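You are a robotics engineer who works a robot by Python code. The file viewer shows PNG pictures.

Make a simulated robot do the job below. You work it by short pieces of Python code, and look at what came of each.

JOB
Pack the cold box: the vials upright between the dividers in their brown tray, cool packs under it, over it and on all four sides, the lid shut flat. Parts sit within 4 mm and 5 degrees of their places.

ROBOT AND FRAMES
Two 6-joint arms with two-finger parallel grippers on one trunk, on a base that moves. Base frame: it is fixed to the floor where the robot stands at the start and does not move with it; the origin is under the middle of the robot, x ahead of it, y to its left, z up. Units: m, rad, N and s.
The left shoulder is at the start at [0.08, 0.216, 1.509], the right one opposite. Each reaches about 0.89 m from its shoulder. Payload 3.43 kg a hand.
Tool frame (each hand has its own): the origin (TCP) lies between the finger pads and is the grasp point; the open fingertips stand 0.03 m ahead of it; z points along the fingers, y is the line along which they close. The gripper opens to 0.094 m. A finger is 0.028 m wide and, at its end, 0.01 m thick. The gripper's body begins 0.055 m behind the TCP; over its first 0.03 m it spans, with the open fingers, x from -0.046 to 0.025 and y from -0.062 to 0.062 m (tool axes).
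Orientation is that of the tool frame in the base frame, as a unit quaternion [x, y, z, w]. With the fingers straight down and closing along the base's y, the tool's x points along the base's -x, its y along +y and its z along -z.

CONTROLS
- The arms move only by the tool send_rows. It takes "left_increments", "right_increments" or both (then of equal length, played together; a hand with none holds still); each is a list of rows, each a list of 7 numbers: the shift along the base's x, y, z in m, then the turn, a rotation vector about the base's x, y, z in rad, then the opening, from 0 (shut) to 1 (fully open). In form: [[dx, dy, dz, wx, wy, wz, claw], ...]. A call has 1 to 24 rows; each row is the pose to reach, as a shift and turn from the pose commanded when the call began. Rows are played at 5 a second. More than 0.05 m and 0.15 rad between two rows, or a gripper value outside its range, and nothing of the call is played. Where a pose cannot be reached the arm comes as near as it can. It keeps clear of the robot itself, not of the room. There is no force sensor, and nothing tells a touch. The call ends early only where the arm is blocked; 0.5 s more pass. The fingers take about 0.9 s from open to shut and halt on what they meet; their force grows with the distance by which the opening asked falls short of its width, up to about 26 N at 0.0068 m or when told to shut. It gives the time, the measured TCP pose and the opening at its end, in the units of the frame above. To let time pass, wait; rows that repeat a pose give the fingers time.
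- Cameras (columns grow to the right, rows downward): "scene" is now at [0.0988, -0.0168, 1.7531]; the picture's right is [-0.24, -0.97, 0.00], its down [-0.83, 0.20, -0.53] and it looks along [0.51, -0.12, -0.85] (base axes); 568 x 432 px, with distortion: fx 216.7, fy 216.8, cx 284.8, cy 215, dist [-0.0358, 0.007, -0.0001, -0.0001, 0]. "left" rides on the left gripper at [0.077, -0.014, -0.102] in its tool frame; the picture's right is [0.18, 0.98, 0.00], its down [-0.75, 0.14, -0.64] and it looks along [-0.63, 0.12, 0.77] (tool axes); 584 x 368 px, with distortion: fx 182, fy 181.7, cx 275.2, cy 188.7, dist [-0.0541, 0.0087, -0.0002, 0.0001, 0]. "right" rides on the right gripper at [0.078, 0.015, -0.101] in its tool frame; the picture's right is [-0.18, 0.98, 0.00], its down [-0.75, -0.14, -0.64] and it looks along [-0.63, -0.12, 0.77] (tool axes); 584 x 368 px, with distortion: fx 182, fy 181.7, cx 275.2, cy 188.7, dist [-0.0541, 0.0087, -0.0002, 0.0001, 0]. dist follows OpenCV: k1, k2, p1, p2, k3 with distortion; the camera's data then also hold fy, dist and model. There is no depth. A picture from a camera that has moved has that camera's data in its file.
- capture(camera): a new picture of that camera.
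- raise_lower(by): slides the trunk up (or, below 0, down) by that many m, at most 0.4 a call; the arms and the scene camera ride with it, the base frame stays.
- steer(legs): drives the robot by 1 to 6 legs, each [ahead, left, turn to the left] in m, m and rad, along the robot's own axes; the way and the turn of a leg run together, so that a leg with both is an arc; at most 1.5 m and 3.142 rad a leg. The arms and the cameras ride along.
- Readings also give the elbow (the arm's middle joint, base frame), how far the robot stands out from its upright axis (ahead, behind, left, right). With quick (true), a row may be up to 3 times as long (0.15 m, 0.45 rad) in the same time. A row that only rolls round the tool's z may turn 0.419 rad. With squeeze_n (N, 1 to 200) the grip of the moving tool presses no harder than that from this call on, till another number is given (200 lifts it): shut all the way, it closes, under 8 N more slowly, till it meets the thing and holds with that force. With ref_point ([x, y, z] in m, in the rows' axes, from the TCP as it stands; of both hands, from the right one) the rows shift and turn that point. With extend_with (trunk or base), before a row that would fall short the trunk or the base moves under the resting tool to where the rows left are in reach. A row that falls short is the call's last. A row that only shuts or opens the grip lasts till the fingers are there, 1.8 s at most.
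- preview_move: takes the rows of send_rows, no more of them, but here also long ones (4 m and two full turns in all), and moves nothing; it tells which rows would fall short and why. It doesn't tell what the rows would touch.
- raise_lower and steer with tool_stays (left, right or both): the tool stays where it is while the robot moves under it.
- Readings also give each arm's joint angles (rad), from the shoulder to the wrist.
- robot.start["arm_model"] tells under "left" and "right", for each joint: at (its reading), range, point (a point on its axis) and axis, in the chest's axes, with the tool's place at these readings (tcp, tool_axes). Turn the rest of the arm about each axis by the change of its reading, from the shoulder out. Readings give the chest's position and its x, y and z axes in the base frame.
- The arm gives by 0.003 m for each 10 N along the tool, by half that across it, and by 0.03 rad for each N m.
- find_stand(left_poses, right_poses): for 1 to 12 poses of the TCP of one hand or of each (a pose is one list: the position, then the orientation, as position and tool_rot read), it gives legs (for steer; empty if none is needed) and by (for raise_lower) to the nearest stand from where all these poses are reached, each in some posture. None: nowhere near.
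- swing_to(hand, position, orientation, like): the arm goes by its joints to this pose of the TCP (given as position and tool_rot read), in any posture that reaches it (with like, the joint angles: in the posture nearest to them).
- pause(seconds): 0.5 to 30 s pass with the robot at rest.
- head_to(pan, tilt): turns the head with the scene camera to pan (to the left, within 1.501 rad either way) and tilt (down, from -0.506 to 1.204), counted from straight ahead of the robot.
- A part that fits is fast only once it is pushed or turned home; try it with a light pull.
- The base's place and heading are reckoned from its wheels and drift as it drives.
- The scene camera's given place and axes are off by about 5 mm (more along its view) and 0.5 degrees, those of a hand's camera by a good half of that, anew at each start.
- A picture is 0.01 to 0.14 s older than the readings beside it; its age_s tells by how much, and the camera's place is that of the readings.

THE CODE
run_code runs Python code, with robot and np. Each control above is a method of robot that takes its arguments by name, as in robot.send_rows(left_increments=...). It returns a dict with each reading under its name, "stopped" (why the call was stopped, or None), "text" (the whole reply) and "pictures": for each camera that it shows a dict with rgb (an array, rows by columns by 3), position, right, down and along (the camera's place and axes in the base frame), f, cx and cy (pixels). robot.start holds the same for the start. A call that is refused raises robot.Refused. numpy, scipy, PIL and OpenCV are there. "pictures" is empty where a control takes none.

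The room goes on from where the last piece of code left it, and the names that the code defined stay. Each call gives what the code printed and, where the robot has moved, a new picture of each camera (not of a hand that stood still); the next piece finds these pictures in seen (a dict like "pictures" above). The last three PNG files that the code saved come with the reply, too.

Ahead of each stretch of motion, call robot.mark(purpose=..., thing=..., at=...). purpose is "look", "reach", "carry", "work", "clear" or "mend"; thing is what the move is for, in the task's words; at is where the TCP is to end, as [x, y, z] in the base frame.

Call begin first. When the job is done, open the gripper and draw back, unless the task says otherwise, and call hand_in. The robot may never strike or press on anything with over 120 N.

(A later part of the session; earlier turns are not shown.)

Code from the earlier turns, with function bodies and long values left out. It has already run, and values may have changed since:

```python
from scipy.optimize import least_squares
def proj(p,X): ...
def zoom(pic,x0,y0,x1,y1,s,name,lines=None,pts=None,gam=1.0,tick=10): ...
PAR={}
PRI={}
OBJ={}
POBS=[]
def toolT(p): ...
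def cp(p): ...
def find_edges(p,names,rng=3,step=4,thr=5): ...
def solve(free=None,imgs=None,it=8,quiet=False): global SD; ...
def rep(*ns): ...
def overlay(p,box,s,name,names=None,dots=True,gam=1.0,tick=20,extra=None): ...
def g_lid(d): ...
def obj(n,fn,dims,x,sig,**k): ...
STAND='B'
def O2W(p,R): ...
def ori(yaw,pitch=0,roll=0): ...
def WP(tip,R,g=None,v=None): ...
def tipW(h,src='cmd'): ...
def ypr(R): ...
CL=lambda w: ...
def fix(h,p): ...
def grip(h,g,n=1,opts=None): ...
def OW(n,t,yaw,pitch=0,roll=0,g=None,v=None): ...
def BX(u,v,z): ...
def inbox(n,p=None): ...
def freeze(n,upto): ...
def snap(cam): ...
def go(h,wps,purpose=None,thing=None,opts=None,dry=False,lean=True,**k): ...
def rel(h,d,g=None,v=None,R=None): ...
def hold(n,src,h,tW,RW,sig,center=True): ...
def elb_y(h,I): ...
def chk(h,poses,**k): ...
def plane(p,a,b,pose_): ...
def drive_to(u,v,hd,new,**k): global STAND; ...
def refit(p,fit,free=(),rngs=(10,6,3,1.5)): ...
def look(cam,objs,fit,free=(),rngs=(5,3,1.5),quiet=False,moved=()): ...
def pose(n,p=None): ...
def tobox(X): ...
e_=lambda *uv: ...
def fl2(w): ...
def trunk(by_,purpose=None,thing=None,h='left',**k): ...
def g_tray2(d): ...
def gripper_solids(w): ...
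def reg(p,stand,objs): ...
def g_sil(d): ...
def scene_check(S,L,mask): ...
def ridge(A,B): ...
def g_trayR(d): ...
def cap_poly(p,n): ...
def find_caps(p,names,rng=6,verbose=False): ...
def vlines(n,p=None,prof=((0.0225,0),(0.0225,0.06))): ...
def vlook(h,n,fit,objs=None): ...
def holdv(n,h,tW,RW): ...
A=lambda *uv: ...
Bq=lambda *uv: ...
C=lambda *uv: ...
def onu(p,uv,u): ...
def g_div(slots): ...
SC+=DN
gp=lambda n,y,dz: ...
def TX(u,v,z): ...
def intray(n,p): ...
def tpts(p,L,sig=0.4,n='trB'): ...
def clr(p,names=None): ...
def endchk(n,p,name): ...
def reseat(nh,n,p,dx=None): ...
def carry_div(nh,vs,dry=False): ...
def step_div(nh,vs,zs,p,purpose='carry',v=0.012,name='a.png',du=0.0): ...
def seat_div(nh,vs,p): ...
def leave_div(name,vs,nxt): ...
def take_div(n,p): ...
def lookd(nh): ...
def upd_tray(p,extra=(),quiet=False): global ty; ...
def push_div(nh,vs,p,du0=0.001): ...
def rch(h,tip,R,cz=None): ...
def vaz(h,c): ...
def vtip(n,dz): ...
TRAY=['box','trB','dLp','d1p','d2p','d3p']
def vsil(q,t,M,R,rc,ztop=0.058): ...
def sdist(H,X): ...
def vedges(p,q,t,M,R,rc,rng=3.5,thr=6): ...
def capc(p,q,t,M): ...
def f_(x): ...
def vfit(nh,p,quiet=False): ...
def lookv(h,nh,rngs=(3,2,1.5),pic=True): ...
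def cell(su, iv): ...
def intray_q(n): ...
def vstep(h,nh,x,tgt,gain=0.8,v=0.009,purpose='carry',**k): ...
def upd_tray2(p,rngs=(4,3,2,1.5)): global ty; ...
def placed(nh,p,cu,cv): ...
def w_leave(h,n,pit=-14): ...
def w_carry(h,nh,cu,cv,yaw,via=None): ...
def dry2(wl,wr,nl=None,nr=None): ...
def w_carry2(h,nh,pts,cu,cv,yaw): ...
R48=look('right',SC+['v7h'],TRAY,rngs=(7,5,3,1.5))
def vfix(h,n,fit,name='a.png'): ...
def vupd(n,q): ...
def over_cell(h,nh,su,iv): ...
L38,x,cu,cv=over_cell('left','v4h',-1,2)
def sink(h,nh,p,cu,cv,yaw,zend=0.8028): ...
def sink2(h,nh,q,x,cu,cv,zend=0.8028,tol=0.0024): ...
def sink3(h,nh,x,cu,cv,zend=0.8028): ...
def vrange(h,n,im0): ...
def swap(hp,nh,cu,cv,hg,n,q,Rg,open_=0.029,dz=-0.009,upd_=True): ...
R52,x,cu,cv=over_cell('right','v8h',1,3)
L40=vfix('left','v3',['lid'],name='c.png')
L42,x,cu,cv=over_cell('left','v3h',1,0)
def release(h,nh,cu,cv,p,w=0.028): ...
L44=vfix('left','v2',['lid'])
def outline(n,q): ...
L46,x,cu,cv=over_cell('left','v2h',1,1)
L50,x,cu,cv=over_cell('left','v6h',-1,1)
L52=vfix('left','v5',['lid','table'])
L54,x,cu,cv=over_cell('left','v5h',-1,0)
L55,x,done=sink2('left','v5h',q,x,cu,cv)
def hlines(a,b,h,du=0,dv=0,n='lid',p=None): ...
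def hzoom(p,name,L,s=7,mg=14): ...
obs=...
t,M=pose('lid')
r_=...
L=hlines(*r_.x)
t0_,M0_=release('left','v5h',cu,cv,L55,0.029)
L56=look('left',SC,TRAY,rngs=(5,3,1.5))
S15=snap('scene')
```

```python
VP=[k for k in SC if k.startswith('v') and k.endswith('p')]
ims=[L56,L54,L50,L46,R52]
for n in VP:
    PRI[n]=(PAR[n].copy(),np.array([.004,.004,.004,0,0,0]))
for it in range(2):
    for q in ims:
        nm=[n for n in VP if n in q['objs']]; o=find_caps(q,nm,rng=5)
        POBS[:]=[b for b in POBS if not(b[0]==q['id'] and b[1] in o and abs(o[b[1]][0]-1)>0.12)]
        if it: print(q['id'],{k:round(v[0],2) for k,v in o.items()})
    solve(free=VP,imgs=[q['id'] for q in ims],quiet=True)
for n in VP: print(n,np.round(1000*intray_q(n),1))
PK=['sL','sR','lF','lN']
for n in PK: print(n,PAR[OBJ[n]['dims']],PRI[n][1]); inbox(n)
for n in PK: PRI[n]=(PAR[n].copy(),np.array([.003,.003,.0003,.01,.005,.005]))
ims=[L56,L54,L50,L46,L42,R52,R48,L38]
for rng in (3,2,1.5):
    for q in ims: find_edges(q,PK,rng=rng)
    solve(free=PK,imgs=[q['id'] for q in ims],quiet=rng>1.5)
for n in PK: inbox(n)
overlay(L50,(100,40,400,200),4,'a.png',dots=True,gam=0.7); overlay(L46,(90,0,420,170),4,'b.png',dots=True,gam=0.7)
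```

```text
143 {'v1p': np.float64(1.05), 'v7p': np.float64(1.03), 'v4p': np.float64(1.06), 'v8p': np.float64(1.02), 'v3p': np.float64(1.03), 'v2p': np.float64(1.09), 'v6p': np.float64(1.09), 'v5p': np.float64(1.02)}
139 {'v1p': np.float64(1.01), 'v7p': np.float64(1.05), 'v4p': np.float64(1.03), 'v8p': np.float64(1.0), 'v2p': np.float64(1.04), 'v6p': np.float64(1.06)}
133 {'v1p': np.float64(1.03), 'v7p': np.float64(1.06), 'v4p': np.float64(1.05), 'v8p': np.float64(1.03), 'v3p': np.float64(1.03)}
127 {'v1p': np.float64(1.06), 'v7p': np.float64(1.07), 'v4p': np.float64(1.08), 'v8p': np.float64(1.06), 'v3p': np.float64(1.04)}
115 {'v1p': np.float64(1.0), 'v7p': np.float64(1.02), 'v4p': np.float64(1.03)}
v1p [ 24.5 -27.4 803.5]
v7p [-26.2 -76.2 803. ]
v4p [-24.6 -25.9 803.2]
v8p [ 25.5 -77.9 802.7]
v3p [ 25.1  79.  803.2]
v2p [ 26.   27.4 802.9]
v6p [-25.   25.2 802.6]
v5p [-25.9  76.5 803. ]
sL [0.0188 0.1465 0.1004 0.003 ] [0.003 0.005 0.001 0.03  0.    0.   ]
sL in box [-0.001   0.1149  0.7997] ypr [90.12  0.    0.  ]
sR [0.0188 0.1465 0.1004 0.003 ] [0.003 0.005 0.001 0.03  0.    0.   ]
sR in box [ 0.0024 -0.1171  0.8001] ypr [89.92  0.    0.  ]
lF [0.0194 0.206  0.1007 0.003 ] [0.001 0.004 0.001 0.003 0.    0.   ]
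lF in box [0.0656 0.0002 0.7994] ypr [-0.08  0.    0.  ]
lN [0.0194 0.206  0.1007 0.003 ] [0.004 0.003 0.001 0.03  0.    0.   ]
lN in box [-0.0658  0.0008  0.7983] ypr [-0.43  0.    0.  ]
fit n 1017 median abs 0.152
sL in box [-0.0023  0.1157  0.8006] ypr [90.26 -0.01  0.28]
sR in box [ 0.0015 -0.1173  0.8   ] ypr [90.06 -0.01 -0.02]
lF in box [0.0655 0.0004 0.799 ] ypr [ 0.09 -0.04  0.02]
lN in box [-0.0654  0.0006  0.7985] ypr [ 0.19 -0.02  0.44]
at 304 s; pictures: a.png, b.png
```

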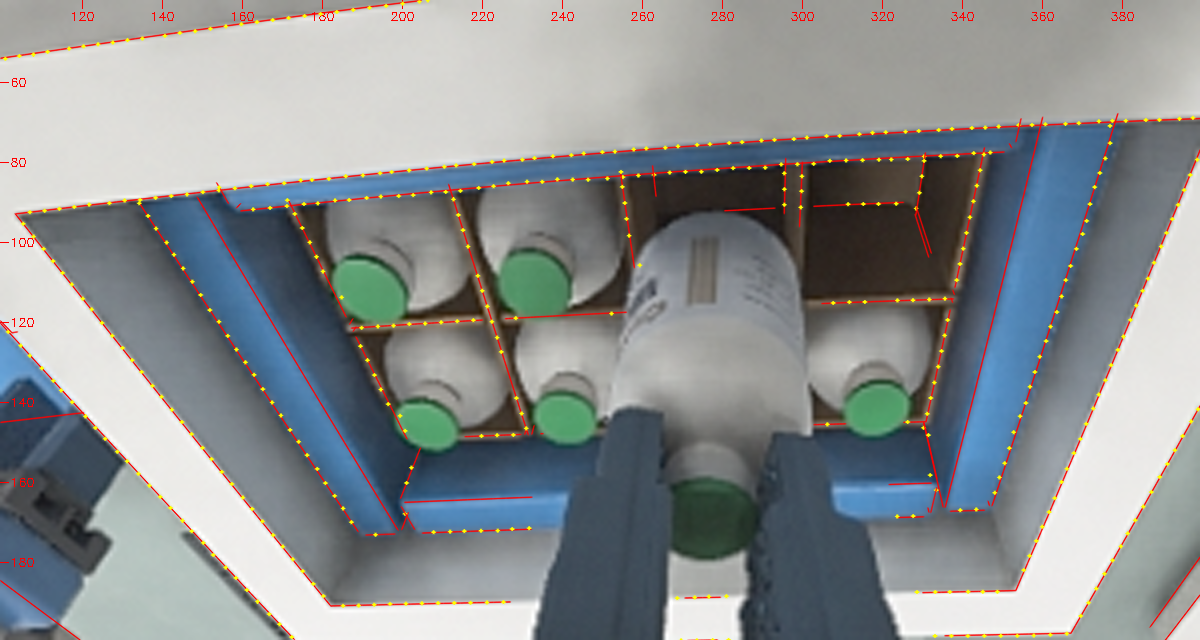

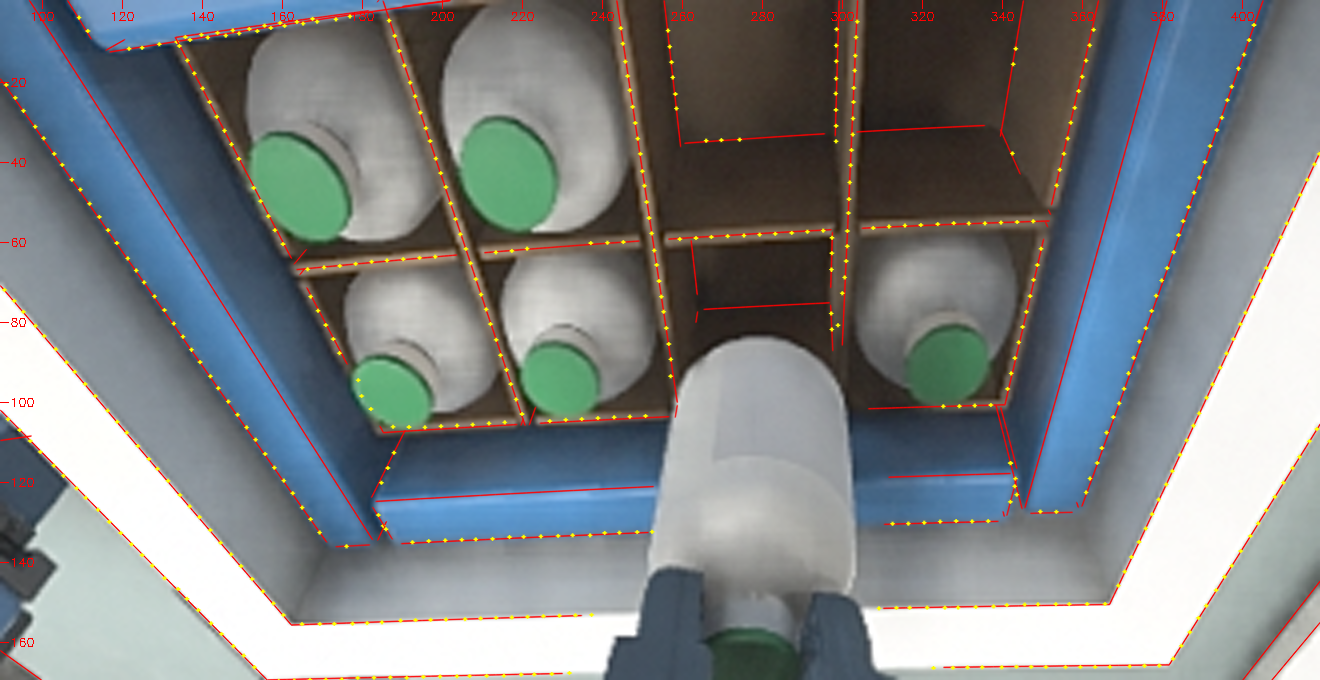

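```python
fix('left',L56)
lc=PAR['lid'][:3].copy(); Rl=ori(np.degrees(PAR['lid'][3]),-12)
go('left',[WP((0.705,0.35,0.965),ori(0,-12),CL(0.05)),WP((0.80,0.53,0.905),Rl),WP(lc+[-0.004,-0.008,0.075],Rl),WP(lc+[0,0,0.042],Rl,None,0.025)],'reach','lid')
L57=look('left',SC,['lid','table'],rngs=(6,3,1.5)); t,M=toolT(L57); print('handle top in tool',(lc+[0,0,0.0197]-t)@M,ypr(M),PAR['im%d'%L57['id']])
overlay(L57,(40,0,540,300),2.5,'a.png',dots=True,gam=1.5)
zoom(cp(L57),220,40,340,220,5,'b.png',lines=hlines(0.0487,0.0127,0.0197),gam=3)
```

```text
fix left [-2.   0.7  2.3] [-0.2   0.05  0.15]
chk left n 13 reach 0.035 bend 1.854 roll -0.58 0.2 elbow z 1.085 elbow y 0.214
PREVIEW every row is in reach
left tip [0.8483 0.6012 0.8256] ypr [ -0.06 -12.02  -0.3 ] w 0.0491 | err mm,mrad [ 6.2 -0.8 -0.1 -5.2 -0.4  2.2] | q [0.328, 0.529, 0.0, 0.841, 0.122, -1.194, -0.578] chest 1.4497 t 307.1
fit n 169 median abs 0.14
handle top in tool [0.0076 0.0001 0.0485] [ -0.03 -12.05  -0.3 ] [-0.0001 -0.005  -0.0007  0.0024  0.0034 -0.0012]
at 307 s; pictures: scene, left, a.png, b.png
```

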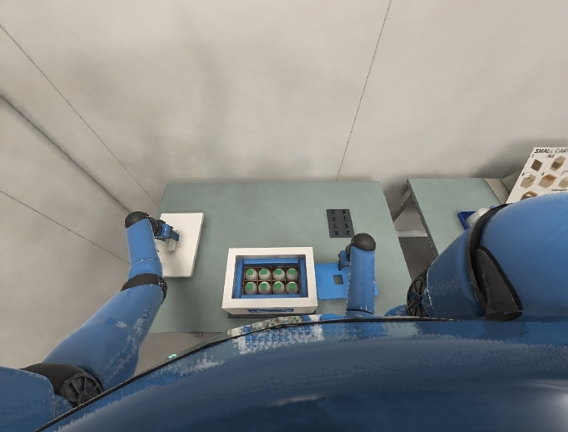

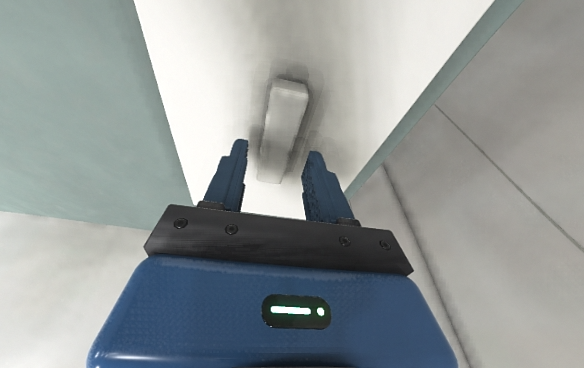

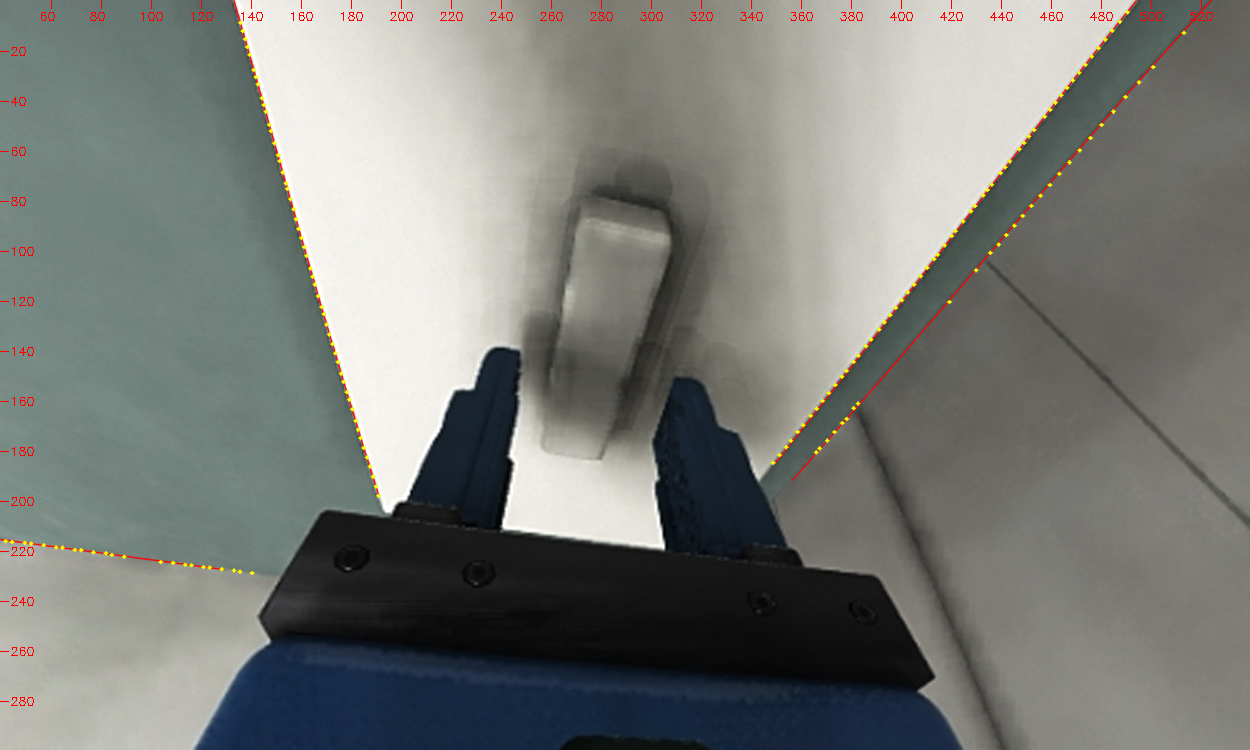

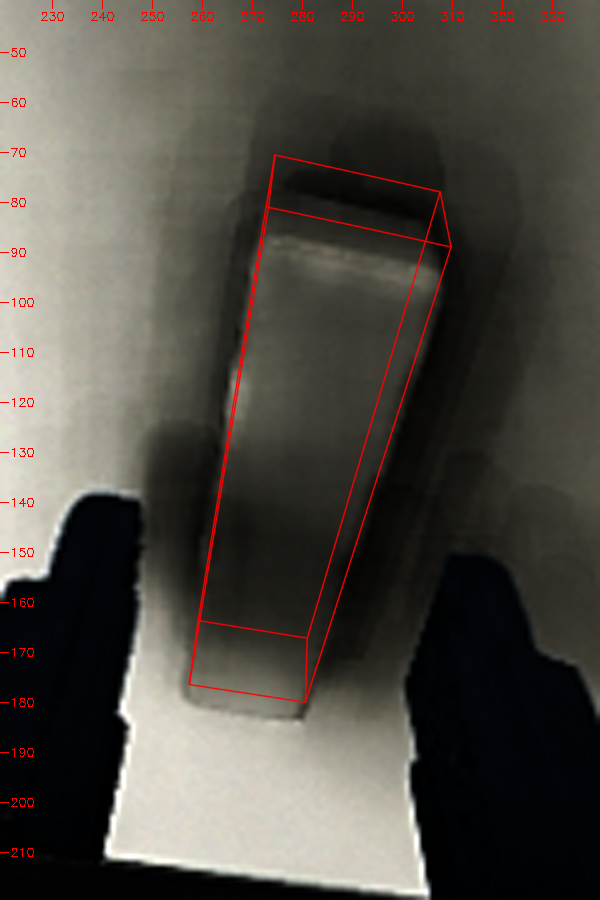

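```python
zoom(L57,255,60,325,110,12,'a.png',gam=1.0); zoom(L57,245,160,295,195,14,'b.png',gam=2.0)
tpts(L57,[((-0.0487,0,0),(290.5,78.8)),((0.0487-0.001,0,0.0197-0.001),(268.5,181.9))],sig=0.15,n='lid')
refit(L57,['lid'],rngs=(2,1.5)); t,M=toolT(L57); print('handle top in tool',(lc+[0,0,0.0197]-t)@M,ypr(M),PAR['im%d'%L57['id']])
zoom(cp(L57),220,40,340,220,5,'c.png',lines=hlines(0.0487,0.0127,0.0197),gam=1.5)
```

```text
fit n 172 median abs 0.225
handle top in tool [0.0044 0.     0.0493] [  0.1  -12.07  -0.33] [ 0.0004 -0.007  -0.0034  0.0019  0.0048 -0.0031]
at 307 s; pictures: a.png, b.png, c.png
```

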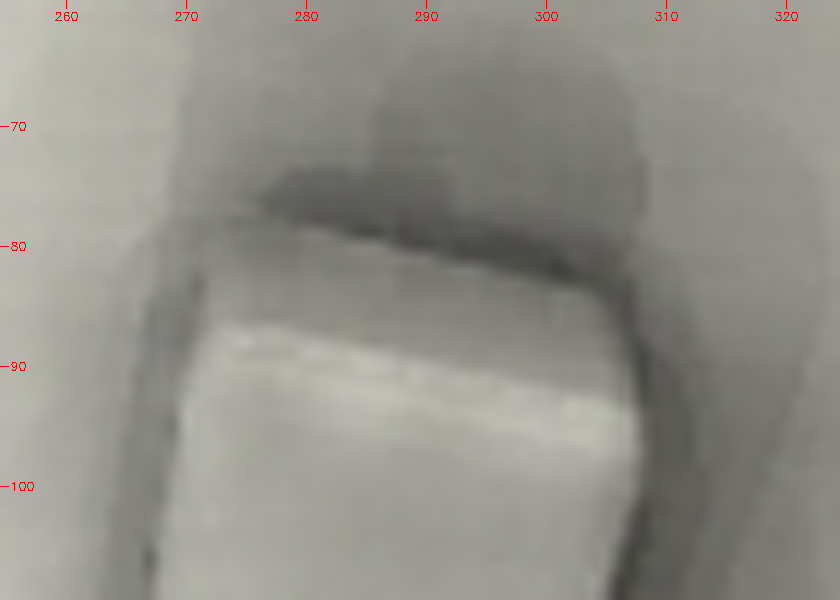

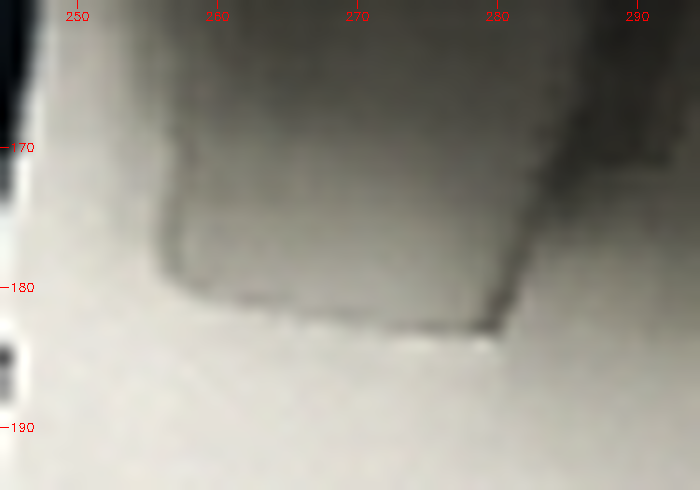

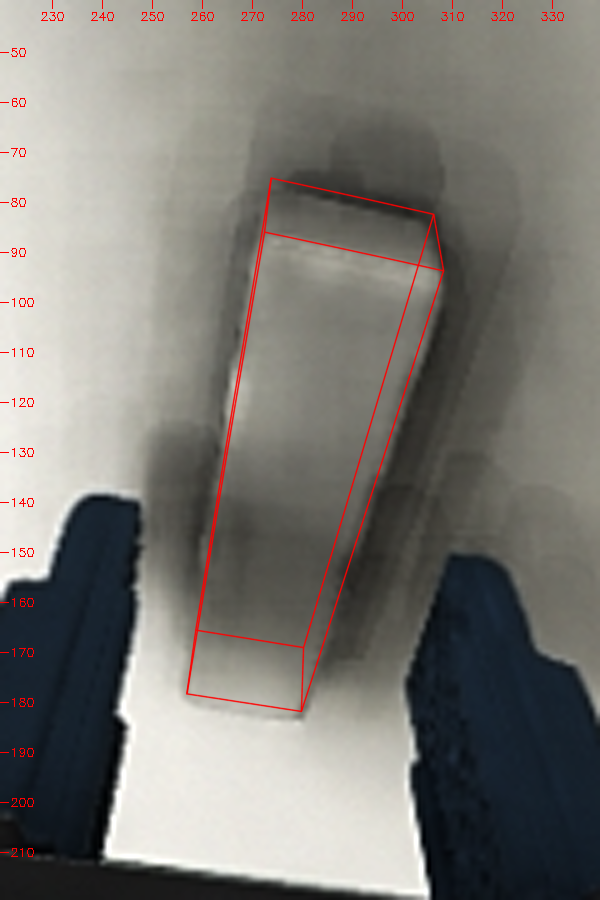

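```python
fix('left',L57)
go('left',[WP(lc+[0.001,0,0.0105],Rl,None,0.015)],'reach','lid')
tW,RW=tipW('left'); grip('left',0)
t,M=pose('lid'); c=tW-0.03*RW[:,2]; x=RW.T@(t-c); x[1]=0
obj('lidh',OBJ['lid']['fn'],'dlid',np.r_[x,0,0,0],[.003,.001,.002,.01,.01,.01],hand=True,R0=RW.T@M); SC.remove('lid'); print(x)
L58=snap('left'); reg(L58,STAND,SC+['lidh'])
for rng in (4,2,1.5):
    find_edges(L58,['lidh'],rng=rng); solve(free=['lidh'],imgs=[L58['id']],quiet=rng>1.5)
rep('lidh')
zoom(cp(L58),220,40,340,220,5,'b.png',lines=hlines(0.0487,0.0127,0.0197,n='lidh',p=L58),gam=1.0)
overlay(L58,(0,0,584,300),2,'a.png',dots=True)
```

```text
fix left [ 0.3  0.1 -2.5] [ 0.35 -0.07 -0.33]
chk left n 2 reach 0.015 bend 1.124 roll -0.6 -0.59 elbow z 1.159 elbow y 0.286
PREVIEW every row is in reach
left tip [0.8485 0.6028 0.7978] ypr [ -0.23 -12.06   0.19] w 0.0491 | err mm,mrad [ 5.5  0.7  3.6  3.2 -1.1  1.1] | q [0.326, 0.586, 0.0, 0.648, 0.122, -1.052, -0.593] chest 1.4506 t 307.8
left tip [0.8491 0.6022 0.799 ] ypr [ -0.23 -12.17   0.21] w 0.0271 | err mm,mrad [ 6.   0.2  4.8  3.5 -3.1  1.1] | q [0.326, 0.585, 0.0, 0.651, 0.122, -1.054, -0.593] chest 1.4498 t 308.7
[0.0032 0.     0.0401]
fit n 121 median abs 0.038
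lidh [0.004  0.     0.0418 0.0027 0.0011 0.0057] sd mm [2.9 0.7 0.7 2.5 7.4 2.4]
at 309 s; pictures: scene, left, b.png, a.png
```

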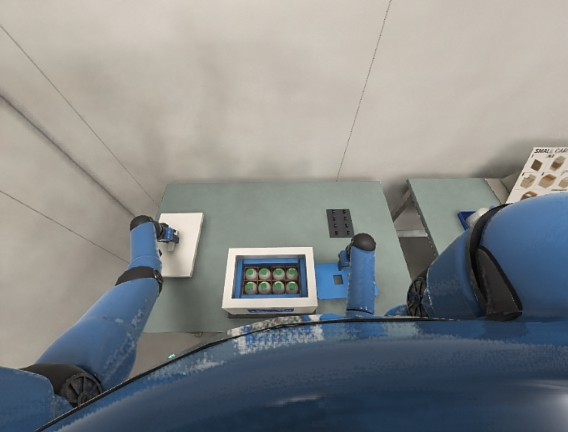

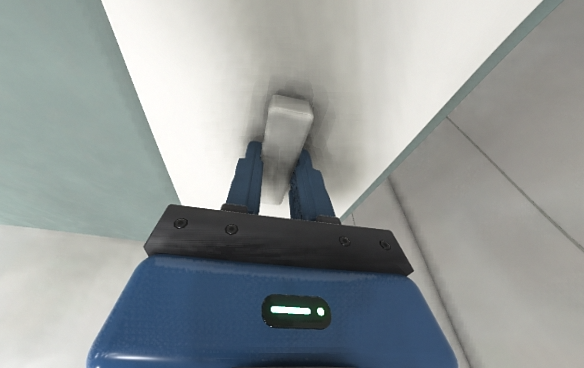

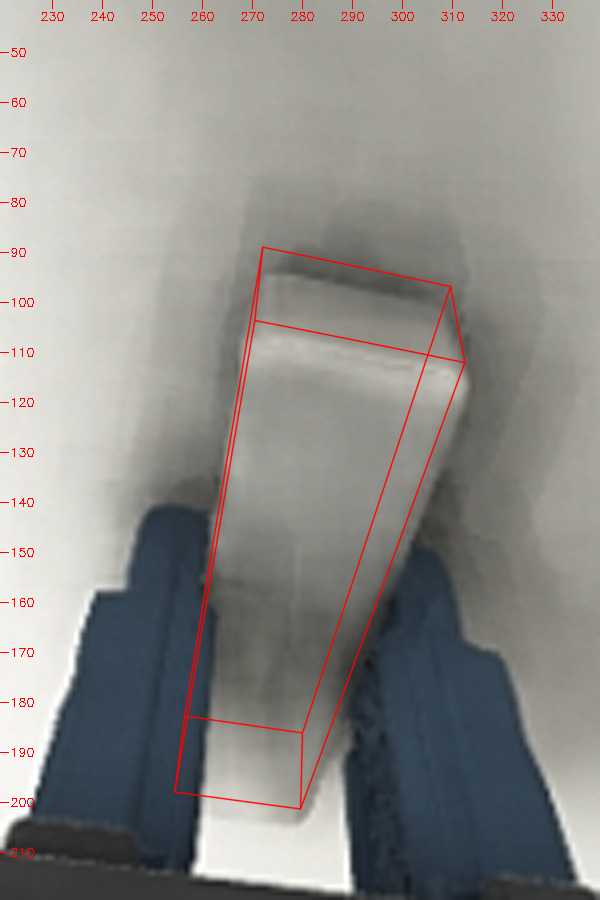

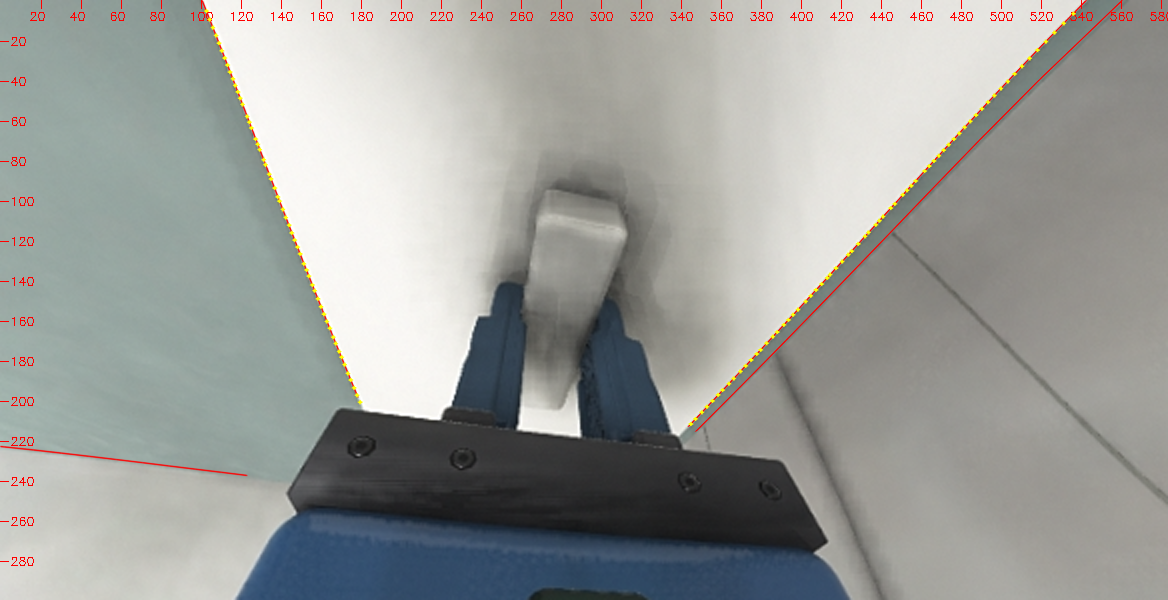

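```python
trunk(0.058,'carry','lid',h='left')
L59=snap('left'); freeze('lidh',L59['id']); PRI['lidh']=(PAR['lidh'].copy(),np.array([.003,.001,.002,.01,.01,.02])); reg(L59,STAND,SC+['lidh'])
for rng in (4,2,1.5):
    find_edges(L59,['lidh'],rng=rng); solve(free=['lidh'],imgs=[L59['id']],quiet=rng>1.5)
rep('lidh'); zoom(L59,255,80,325,130,12,'b.png'); zoom(L59,250,180,300,215,14,'c.png',gam=2)
R54=look('right',SC,['f1','box'],free=[],rngs=(6,4,2,1.5)); PRI['f1']=(PAR['f1'].copy(),np.array([.002,.002,.0003,.02,0,0])); freeze('f1',R54['id'])
refit(R54,['f1','box'],free=['f1'],rngs=(3,2,1.5)); rep('f1'); print(PAR['im%d'%R54['id']])
overlay(R54,(60,0,500,240),3,'a.png',dots=True)
```

```text
trunk 0.0578 None t 310.0
left tip [0.849  0.6039 0.8583] ypr [ -0.23 -12.17   0.21] w 0.0271 | err mm,mrad [ 6.   1.8  6.1  3.5 -3.1  1.1] | q [0.326, 0.585, 0.0, 0.653, 0.122, -1.054, -0.593] chest 1.5076 t 310.0
right tip [ 0.7024 -0.1529  0.865 ] ypr [ 1.86  0.1  -0.13] w 0.0441 | err mm,mrad [ 2.4 -0.4  2.  -2.3  1.6 -4.3] | q [0.469, -0.244, 0.0, 1.787, -0.002, -1.541, -0.291] chest 1.5076 t 310.0
fit n 121 median abs 0.034
lidh [0.0041 0.     0.0419 0.0027 0.0012 0.0062] sd mm [2.9 0.7 0.7 2.5 7.4 2.5]
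fit n 288 median abs 0.182
fit n 290 median abs 0.142
f1 [ 0.6601 -0.1501  0.7719  0.0366 -0.0028 -0.0004] sd mm [0.7 0.6 0.3 2.8 0.  0. ]
[ 0.0018 -0.0016 -0.0012  0.0001 -0.0003 -0.0023]
at 310 s; pictures: scene, right, left, b.png, c.png, a.png
```

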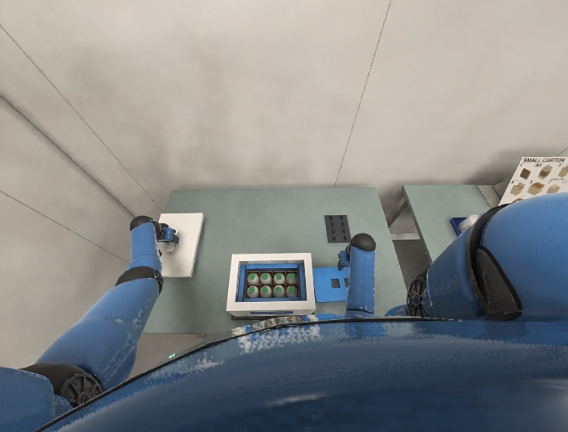

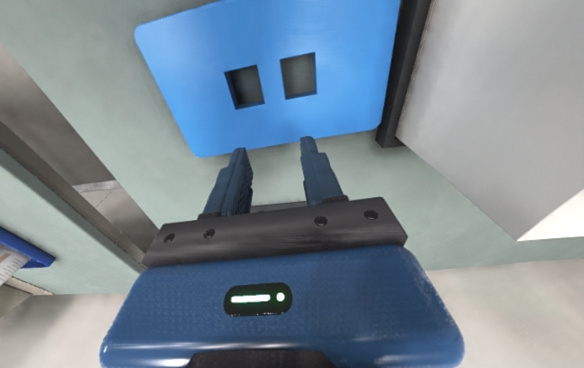

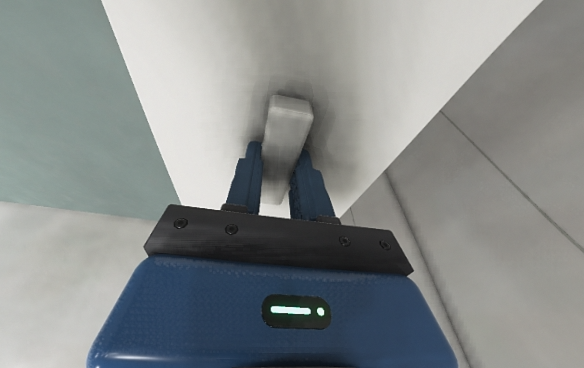

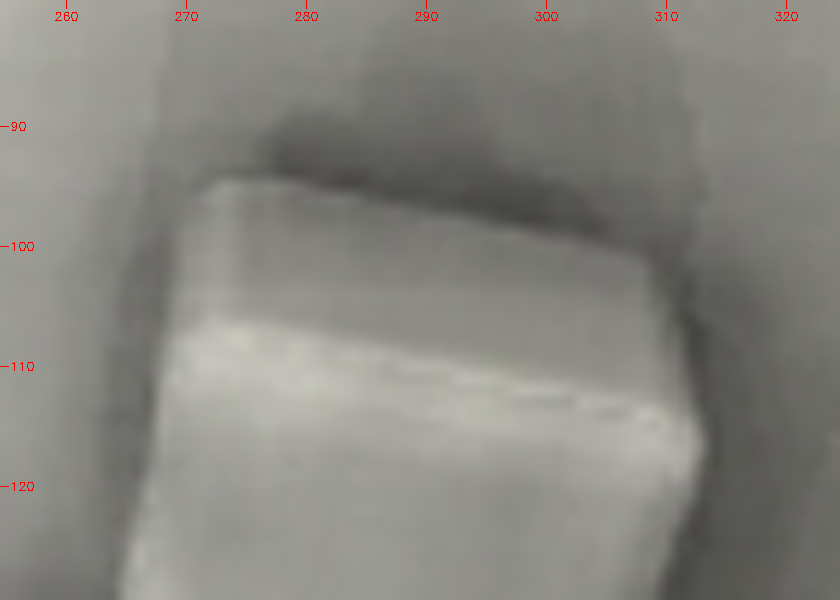

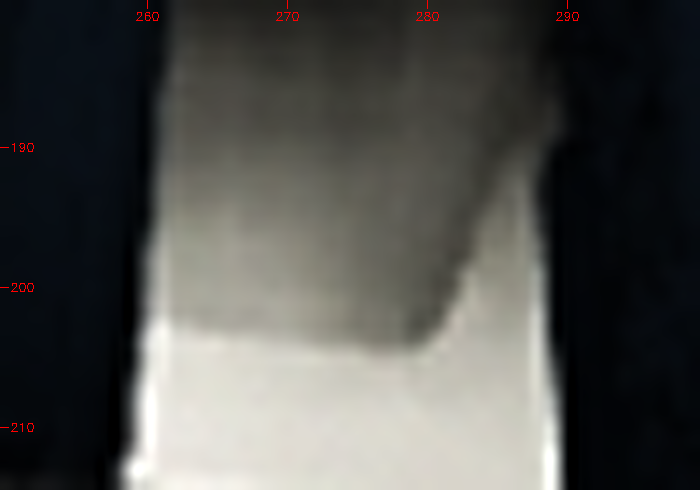

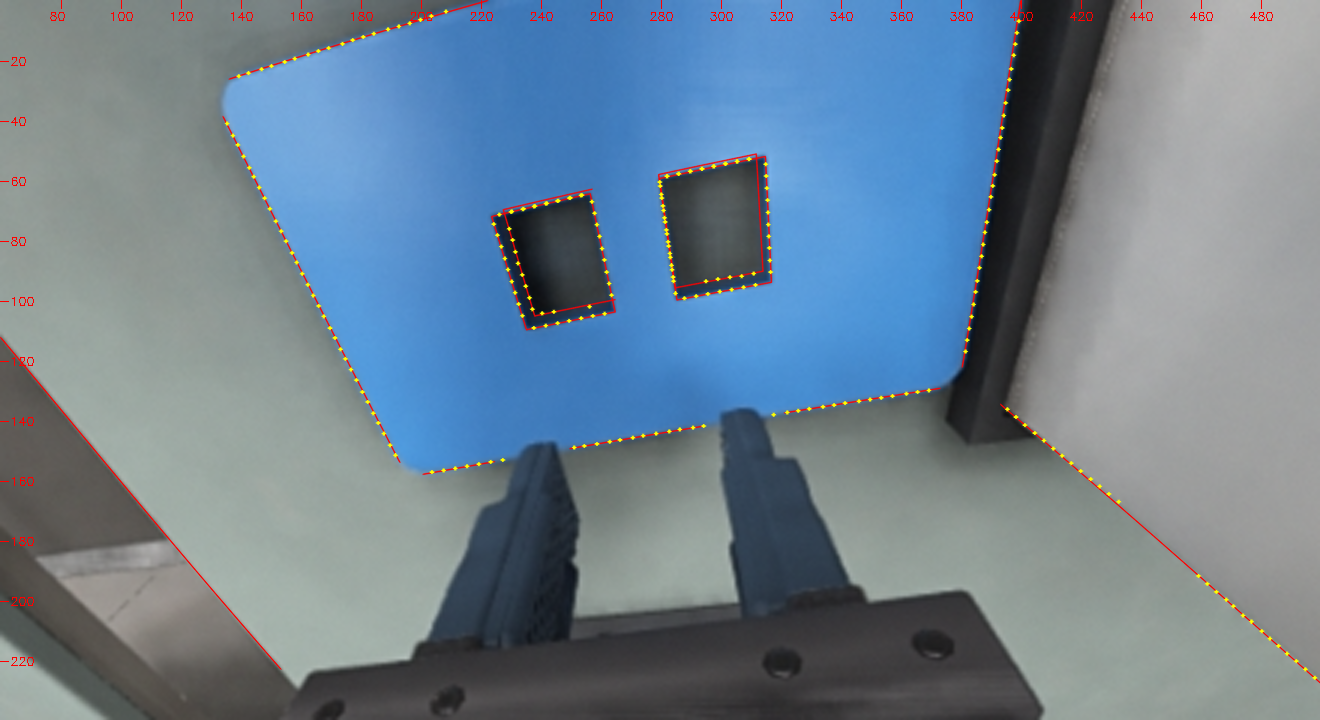

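```python
fix('right',R54)
fc=PAR['f1'][:3].copy(); Rf=ori(np.degrees(PAR['f1'][3]))
go('right',[WP(fc+[0.012,0,0.042],Rf,None,0.03),WP(fc+[0.001,0,0.016],Rf,None,0.02)],'reach','top cool pack')
R55=look('right',SC,['f1'],rngs=(4,2,1.5)); t,M=toolT(R55); print('pack in tool',(fc-t)@M,ypr(M))
overlay(R55,(60,0,500,240),3,'a.png',dots=True)
```

```text
fix right [0.2 0.8 2.2] [-0.1  -0.01 -0.25]
chk right n 5 reach 0.149 bend 1.494 roll 0.29 0.33 elbow z 1.148 elbow y 0.182
PREVIEW every row is in reach
right tip [ 0.6621 -0.151   0.79  ] ypr [ 1.86 -0.02 -0.11] w 0.0441 | err mm,mrad [ 1.  -0.9  2.1 -2.  -0.3 -4.1] | q [0.503, -0.29, 0.0, 1.576, -0.002, -1.283, -0.323] chest 1.5068 t 311.5
fit n 339 median abs 0.166
pack in tool [ 0.0004 -0.0005  0.0465] [ 2.05 -0.09 -0.21]
at 311 s; pictures: scene, right, a.png
```

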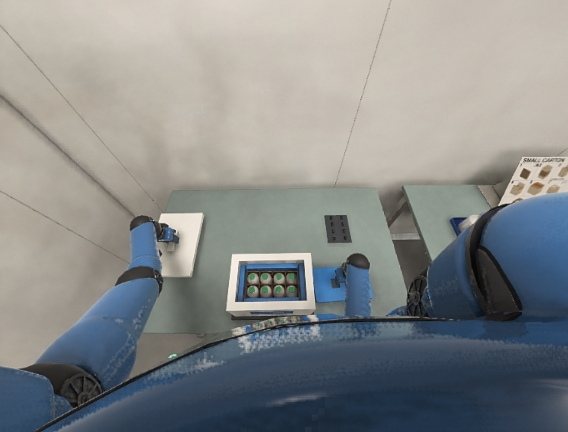

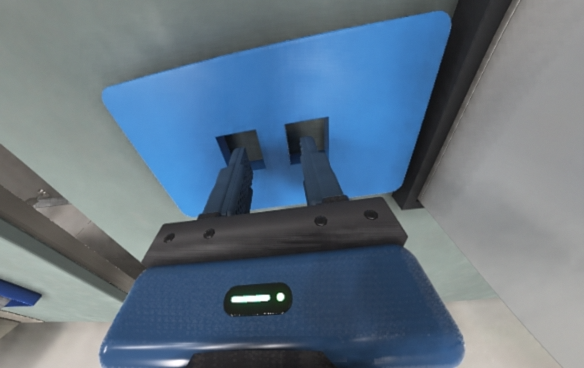

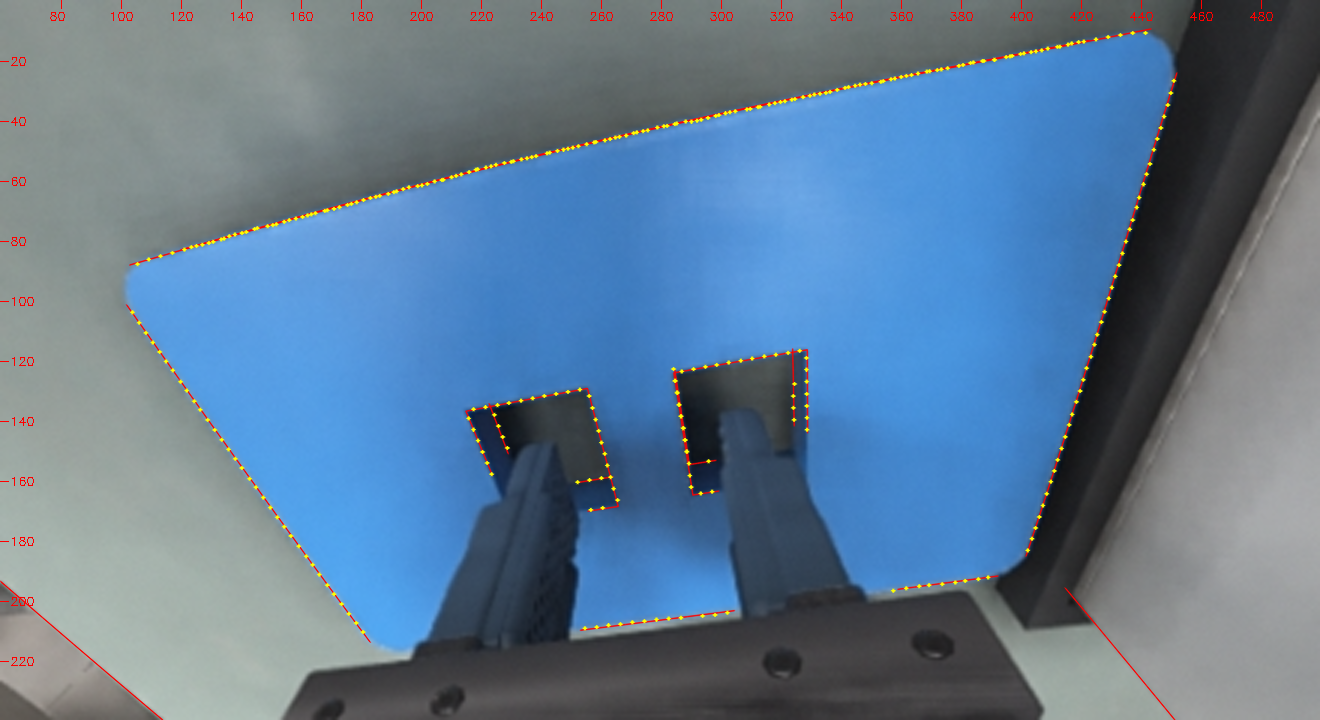

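```python
fix('right',R55)
go('right',[WP(fc+[0,0,-0.0122],Rf,None,0.015)],'reach','top cool pack')
tW,RW=tipW('right'); grip('right',0)
hold('f1h','f1','right',tW,RW,[.002,.001,.002,.01,.01,.02])
R56=look('right',SC+['f1h'],['f1h','box'],free=['f1h'],rngs=(4,2,1.5)); rep('f1h')
overlay(R56,(40,0,540,260),2.5,'a.png',dots=True)
yb=np.degrees(PAR['box'][3])
wf=[OW('f1h',fc+[0.002,-0.003,0.018],2,v=0.015),OW('f1h',fc+[0.018,-0.006,0.06],2,v=0.03),OW('f1h',(0.70,-0.158,0.93),1.5,v=0.035),OW('f1h',(0.70,-0.13,0.972),1,v=0.03),OW('f1h',(0.68,0.0,0.976),0.5,v=0.035),OW('f1h',BX(0.003,-0.015,0.974),yb,v=0.035),OW('f1h',BX(0,0,0.966),yb,v=0.015)]
pl=go('right',wf,dry=True)
for p_,R_,g_ in pl:
    c,M=O2W(p_,R_); print(np.round(c+M@PAR['f1h'][:3],3),np.round(ypr(M),1))
```

```text
fix right [-0.6  0.6  0.5] [-0.05 -0.09 -0.21]
chk right n 2 reach 0.125 bend 1.236 roll 0.33 0.33 elbow z 1.147 elbow y 0.185
PREVIEW every row is in reach
right tip [ 0.6631 -0.1504  0.7614] ypr [1.86 0.05 0.34] w 0.0441 | err mm,mrad [ 3.  -0.3  1.7  5.9  1.  -4.1] | q [0.51, -0.253, 0.0, 1.449, 0.007, -1.197, -0.333] chest 1.5068 t 312.2
right tip [ 0.6628 -0.1503  0.7613] ypr [1.98 0.05 0.34] w 0.024 | err mm,mrad [ 2.8 -0.2  1.6  5.9  1.  -2.1] | q [0.508, -0.255, 0.0, 1.449, 0.005, -1.196, -0.33] chest 1.5068 t 313.4
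f1h [0.     0.     0.0178]
fit n 376 median abs 0.201
f1h [ 0.     -0.0004  0.0178 -0.002   0.0046  0.0006] sd mm [0.1 0.1 0.1 0.7 1.1 2.3]
chk right n 18 reach 0.132 bend 1.85 roll -0.9 0.34 elbow z 1.143 elbow y 0.185
PREVIEW every row is in reach
[ 0.661 -0.152  0.78 ] [ 2.  -0.   0.1]
[ 0.666 -0.154  0.799] [ 1.9 -0.   0.3]
[ 0.675 -0.156  0.826] [ 1.9 -0.   0.3]
[ 0.684 -0.157  0.857] [ 1.8 -0.   0.3]
[ 0.691 -0.157  0.89 ] [ 1.6 -0.   0.3]
[ 0.698 -0.156  0.922] [ 1.4 -0.   0.3]
[ 0.7   -0.145  0.949] [ 1.2 -0.   0.3]
[ 0.699 -0.126  0.968] [ 0.9 -0.   0.3]
[ 0.695 -0.095  0.973] [ 0.8 -0.   0.3]
[ 0.69  -0.062  0.974] [ 0.6 -0.   0.3]
[ 0.684 -0.029  0.975] [ 0.5 -0.   0.3]
[0.678 0.004 0.976] [ 0.4 -0.   0.3]
[0.67  0.037 0.975] [ 0.2 -0.   0.3]
[0.661 0.069 0.975] [-0.  -0.   0.3]
[0.652 0.102 0.975] [-0.2 -0.   0.3]
[0.643 0.132 0.974] [-0.4 -0.   0.3]
[0.639 0.151 0.969] [-0.4 -0.   0.3]
[0.638 0.156 0.966] [-0.4 -0.   0.3]
at 313 s; pictures: scene, right, a.png
```

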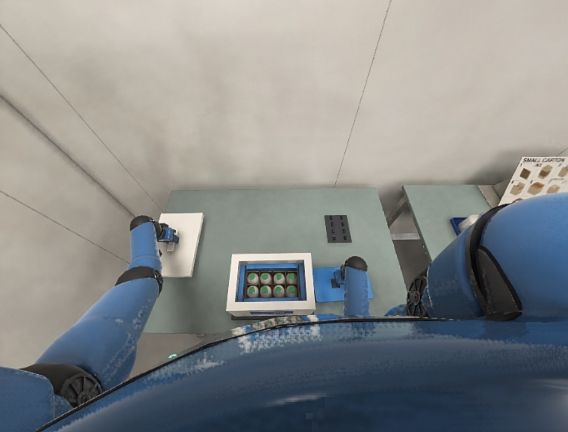

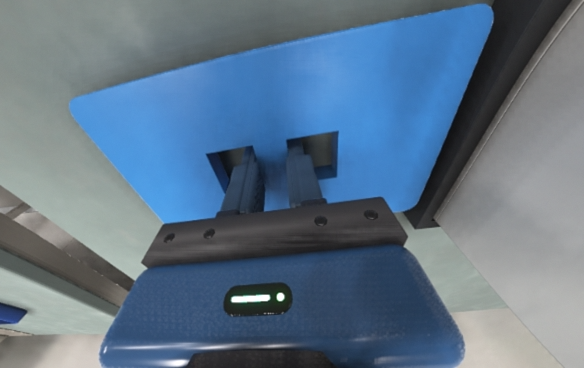

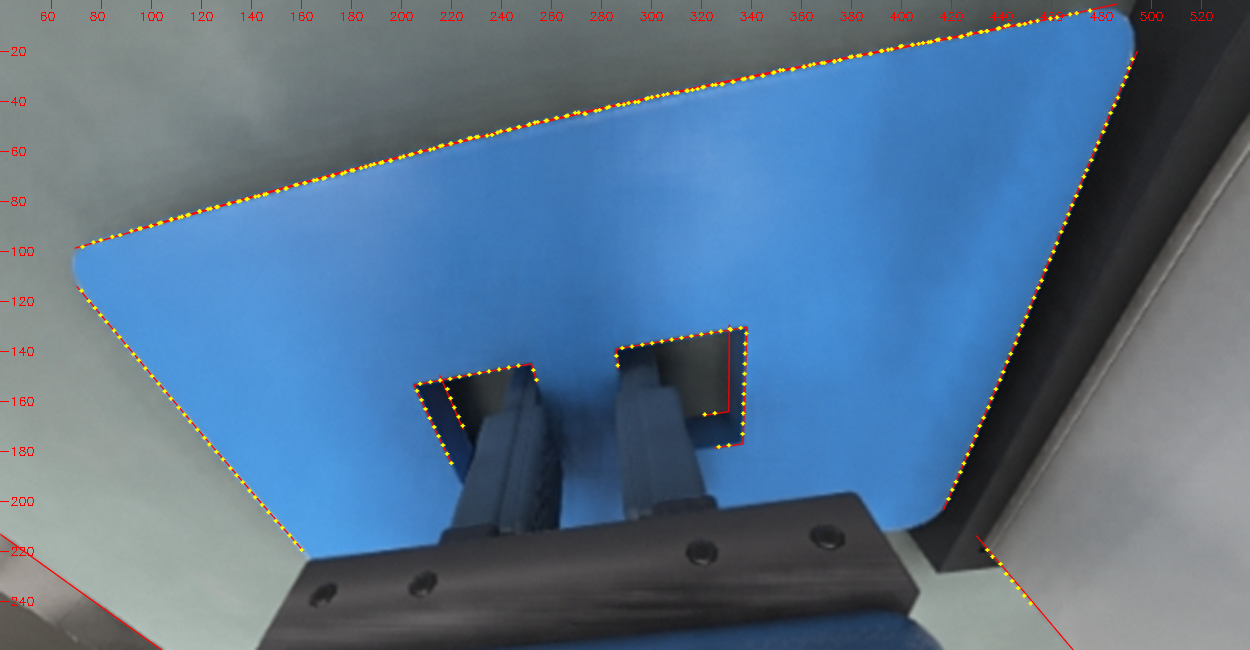

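```python
go('right',wf[:2],'carry','top cool pack')
R57=look('right',SC+['f1h'],['f1h'],free=['f1h'],rngs=(4,2,1.5)); rep('f1h')
assert abs(PAR['f1h'][4:6]).max()<0.03 and abs(PAR['f1h'][2]-0.0178)<0.002
wf=[OW('f1h',(0.70,-0.16,0.935),1.5,v=0.035),OW('f1h',(0.70,-0.135,0.977),1,v=0.03),OW('f1h',(0.68,0.0,0.978),0.5,v=0.035),OW('f1h',BX(0.003,-0.015,0.975),yb,v=0.035),OW('f1h',BX(0,0,0.966),yb,v=0.015)]
go('right',wf,'carry','top cool pack')
R58=look('right',SC+['f1h'],['f1h','box'],free=['f1h'],rngs=(7,4,2,1.5)); rep('f1h'); inbox('f1h',R58); print(PAR['im%d'%R58['id']])
overlay(R58,(0,0,584,280),2.4,'a.png',dots=True)
```

```text
chk right n 4 reach 0.132 bend 1.392 roll 0.33 0.34 elbow z 1.147 elbow y 0.185
PREVIEW every row is in reach
right tip [ 0.6779 -0.1583  0.82  ] ypr [ 1.86 -0.07  0.36] w 0.024 | err mm,mrad [-0.2 -2.6  0.4  1.6 -0.5 -0.4] | q [0.525, -0.272, 0.0, 1.665, 0.007, -1.395, -0.347] chest 1.5079 t 314.7
fit n 345 median abs 0.15
f1h [ 0.0001 -0.0005  0.018  -0.0017  0.0016 -0.0003] sd mm [0.  0.1 0.1 0.7 1.1 2.3]
chk right n 15 reach 0.185 bend 1.854 roll -0.9 0.33 elbow z 1.144 elbow y 0.185
PREVIEW every row is in reach
right tip [0.6372 0.154  0.9547] ypr [-0.57  0.23 -0.04] w 0.024 | err mm,mrad [-0.9 -2.2  0.7 -2.2  3.7 -3.3] | q [-0.675, -0.126, 0.0, 1.955, 0.003, -1.831, 0.897] chest 1.5082 t 318.6
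fit n 591 median abs 0.155
f1h [ 0.0007 -0.0006  0.0181 -0.0011  0.      0.0027] sd mm [0.1 0.1 0.1 0.8 1.1 2.4]
f1h in box [-0.0019 -0.0009  0.9648] ypr [-0.12  0.31  0.02]
[-0.0002 -0.0024 -0.0017 -0.001   0.0017 -0.0007]
at 319 s; pictures: scene, right, a.png
```

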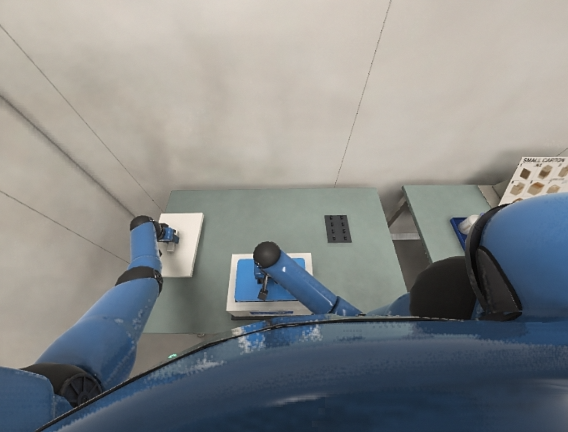

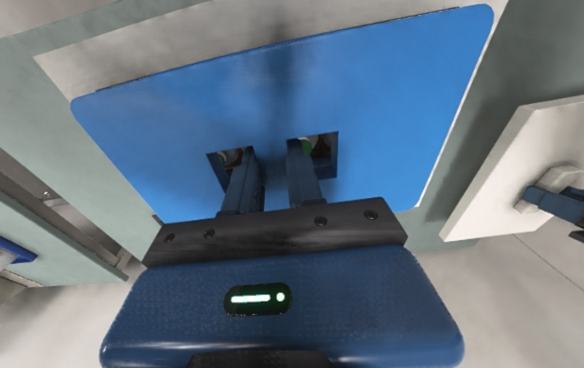

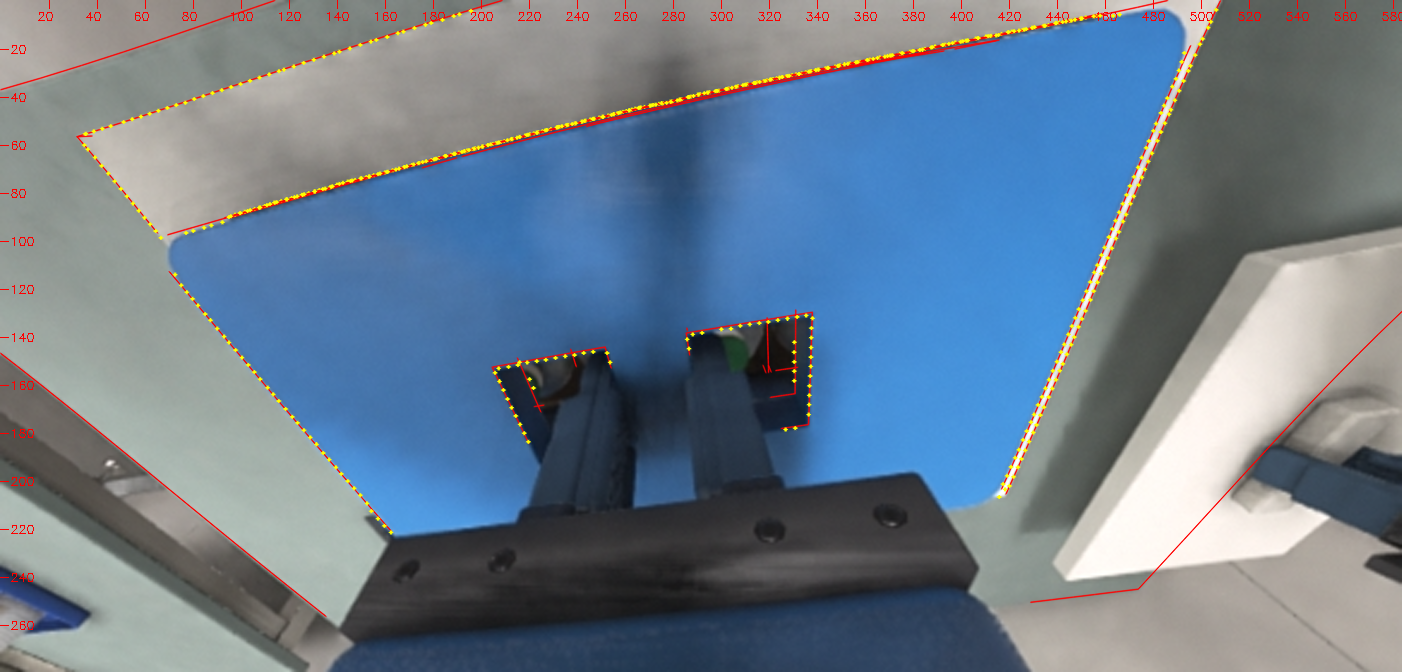

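```python
PAR['f1h'][:]=[0.0001,-0.0005,0.018,-0.0017,0.0016,-0.0003]; PRI['f1h']=(PAR['f1h'].copy(),np.array([.0002,.0003,.0005,.002,.003,.003]))
clr(R58,['f1h']); refit(R58,['box'],rngs=(2,1.5)); x,a=inbox('f1h',R58)
zoom(R58,200,20,330,80,10,'b.png',gam=0.7)
go('right',[rel('right',(-x[0],-x[1],0.9575-x[2]),v=0.004)],'carry','top cool pack')
R59=look('right',SC+['f1h'],['box'],rngs=(3,2,1.5)); x,a=inbox('f1h',R59)
overlay(R59,(0,0,584,280),2.4,'a.png',dots=True); zoom(R59,200,20,330,80,10,'c.png',gam=0.7)
```

```text
fit n 257 median abs 0.158
f1h in box [-0.0013 -0.0005  0.9649] ypr [-0.08  0.15 -0.14]
chk right n 2 reach 0.234 bend 1.815 roll -0.9 -0.9 elbow z 1.144 elbow y 0.22
PREVIEW every row is in reach
right tip [0.6407 0.1543 0.9469] ypr [-0.57  0.24  0.08] w 0.024 | err mm,mrad [ 1.3 -2.5  0.3 -0.2  4.  -3.3] | q [-0.672, -0.124, 0.0, 1.934, 0.003, -1.81, 0.894] chest 1.5082 t 319.4
fit n 302 median abs 0.224
f1h in box [ 0.0001 -0.0002  0.9588] ypr [-0.01 -0.04 -0.12]
at 319 s; pictures: scene, right, b.png, a.png, c.png
```

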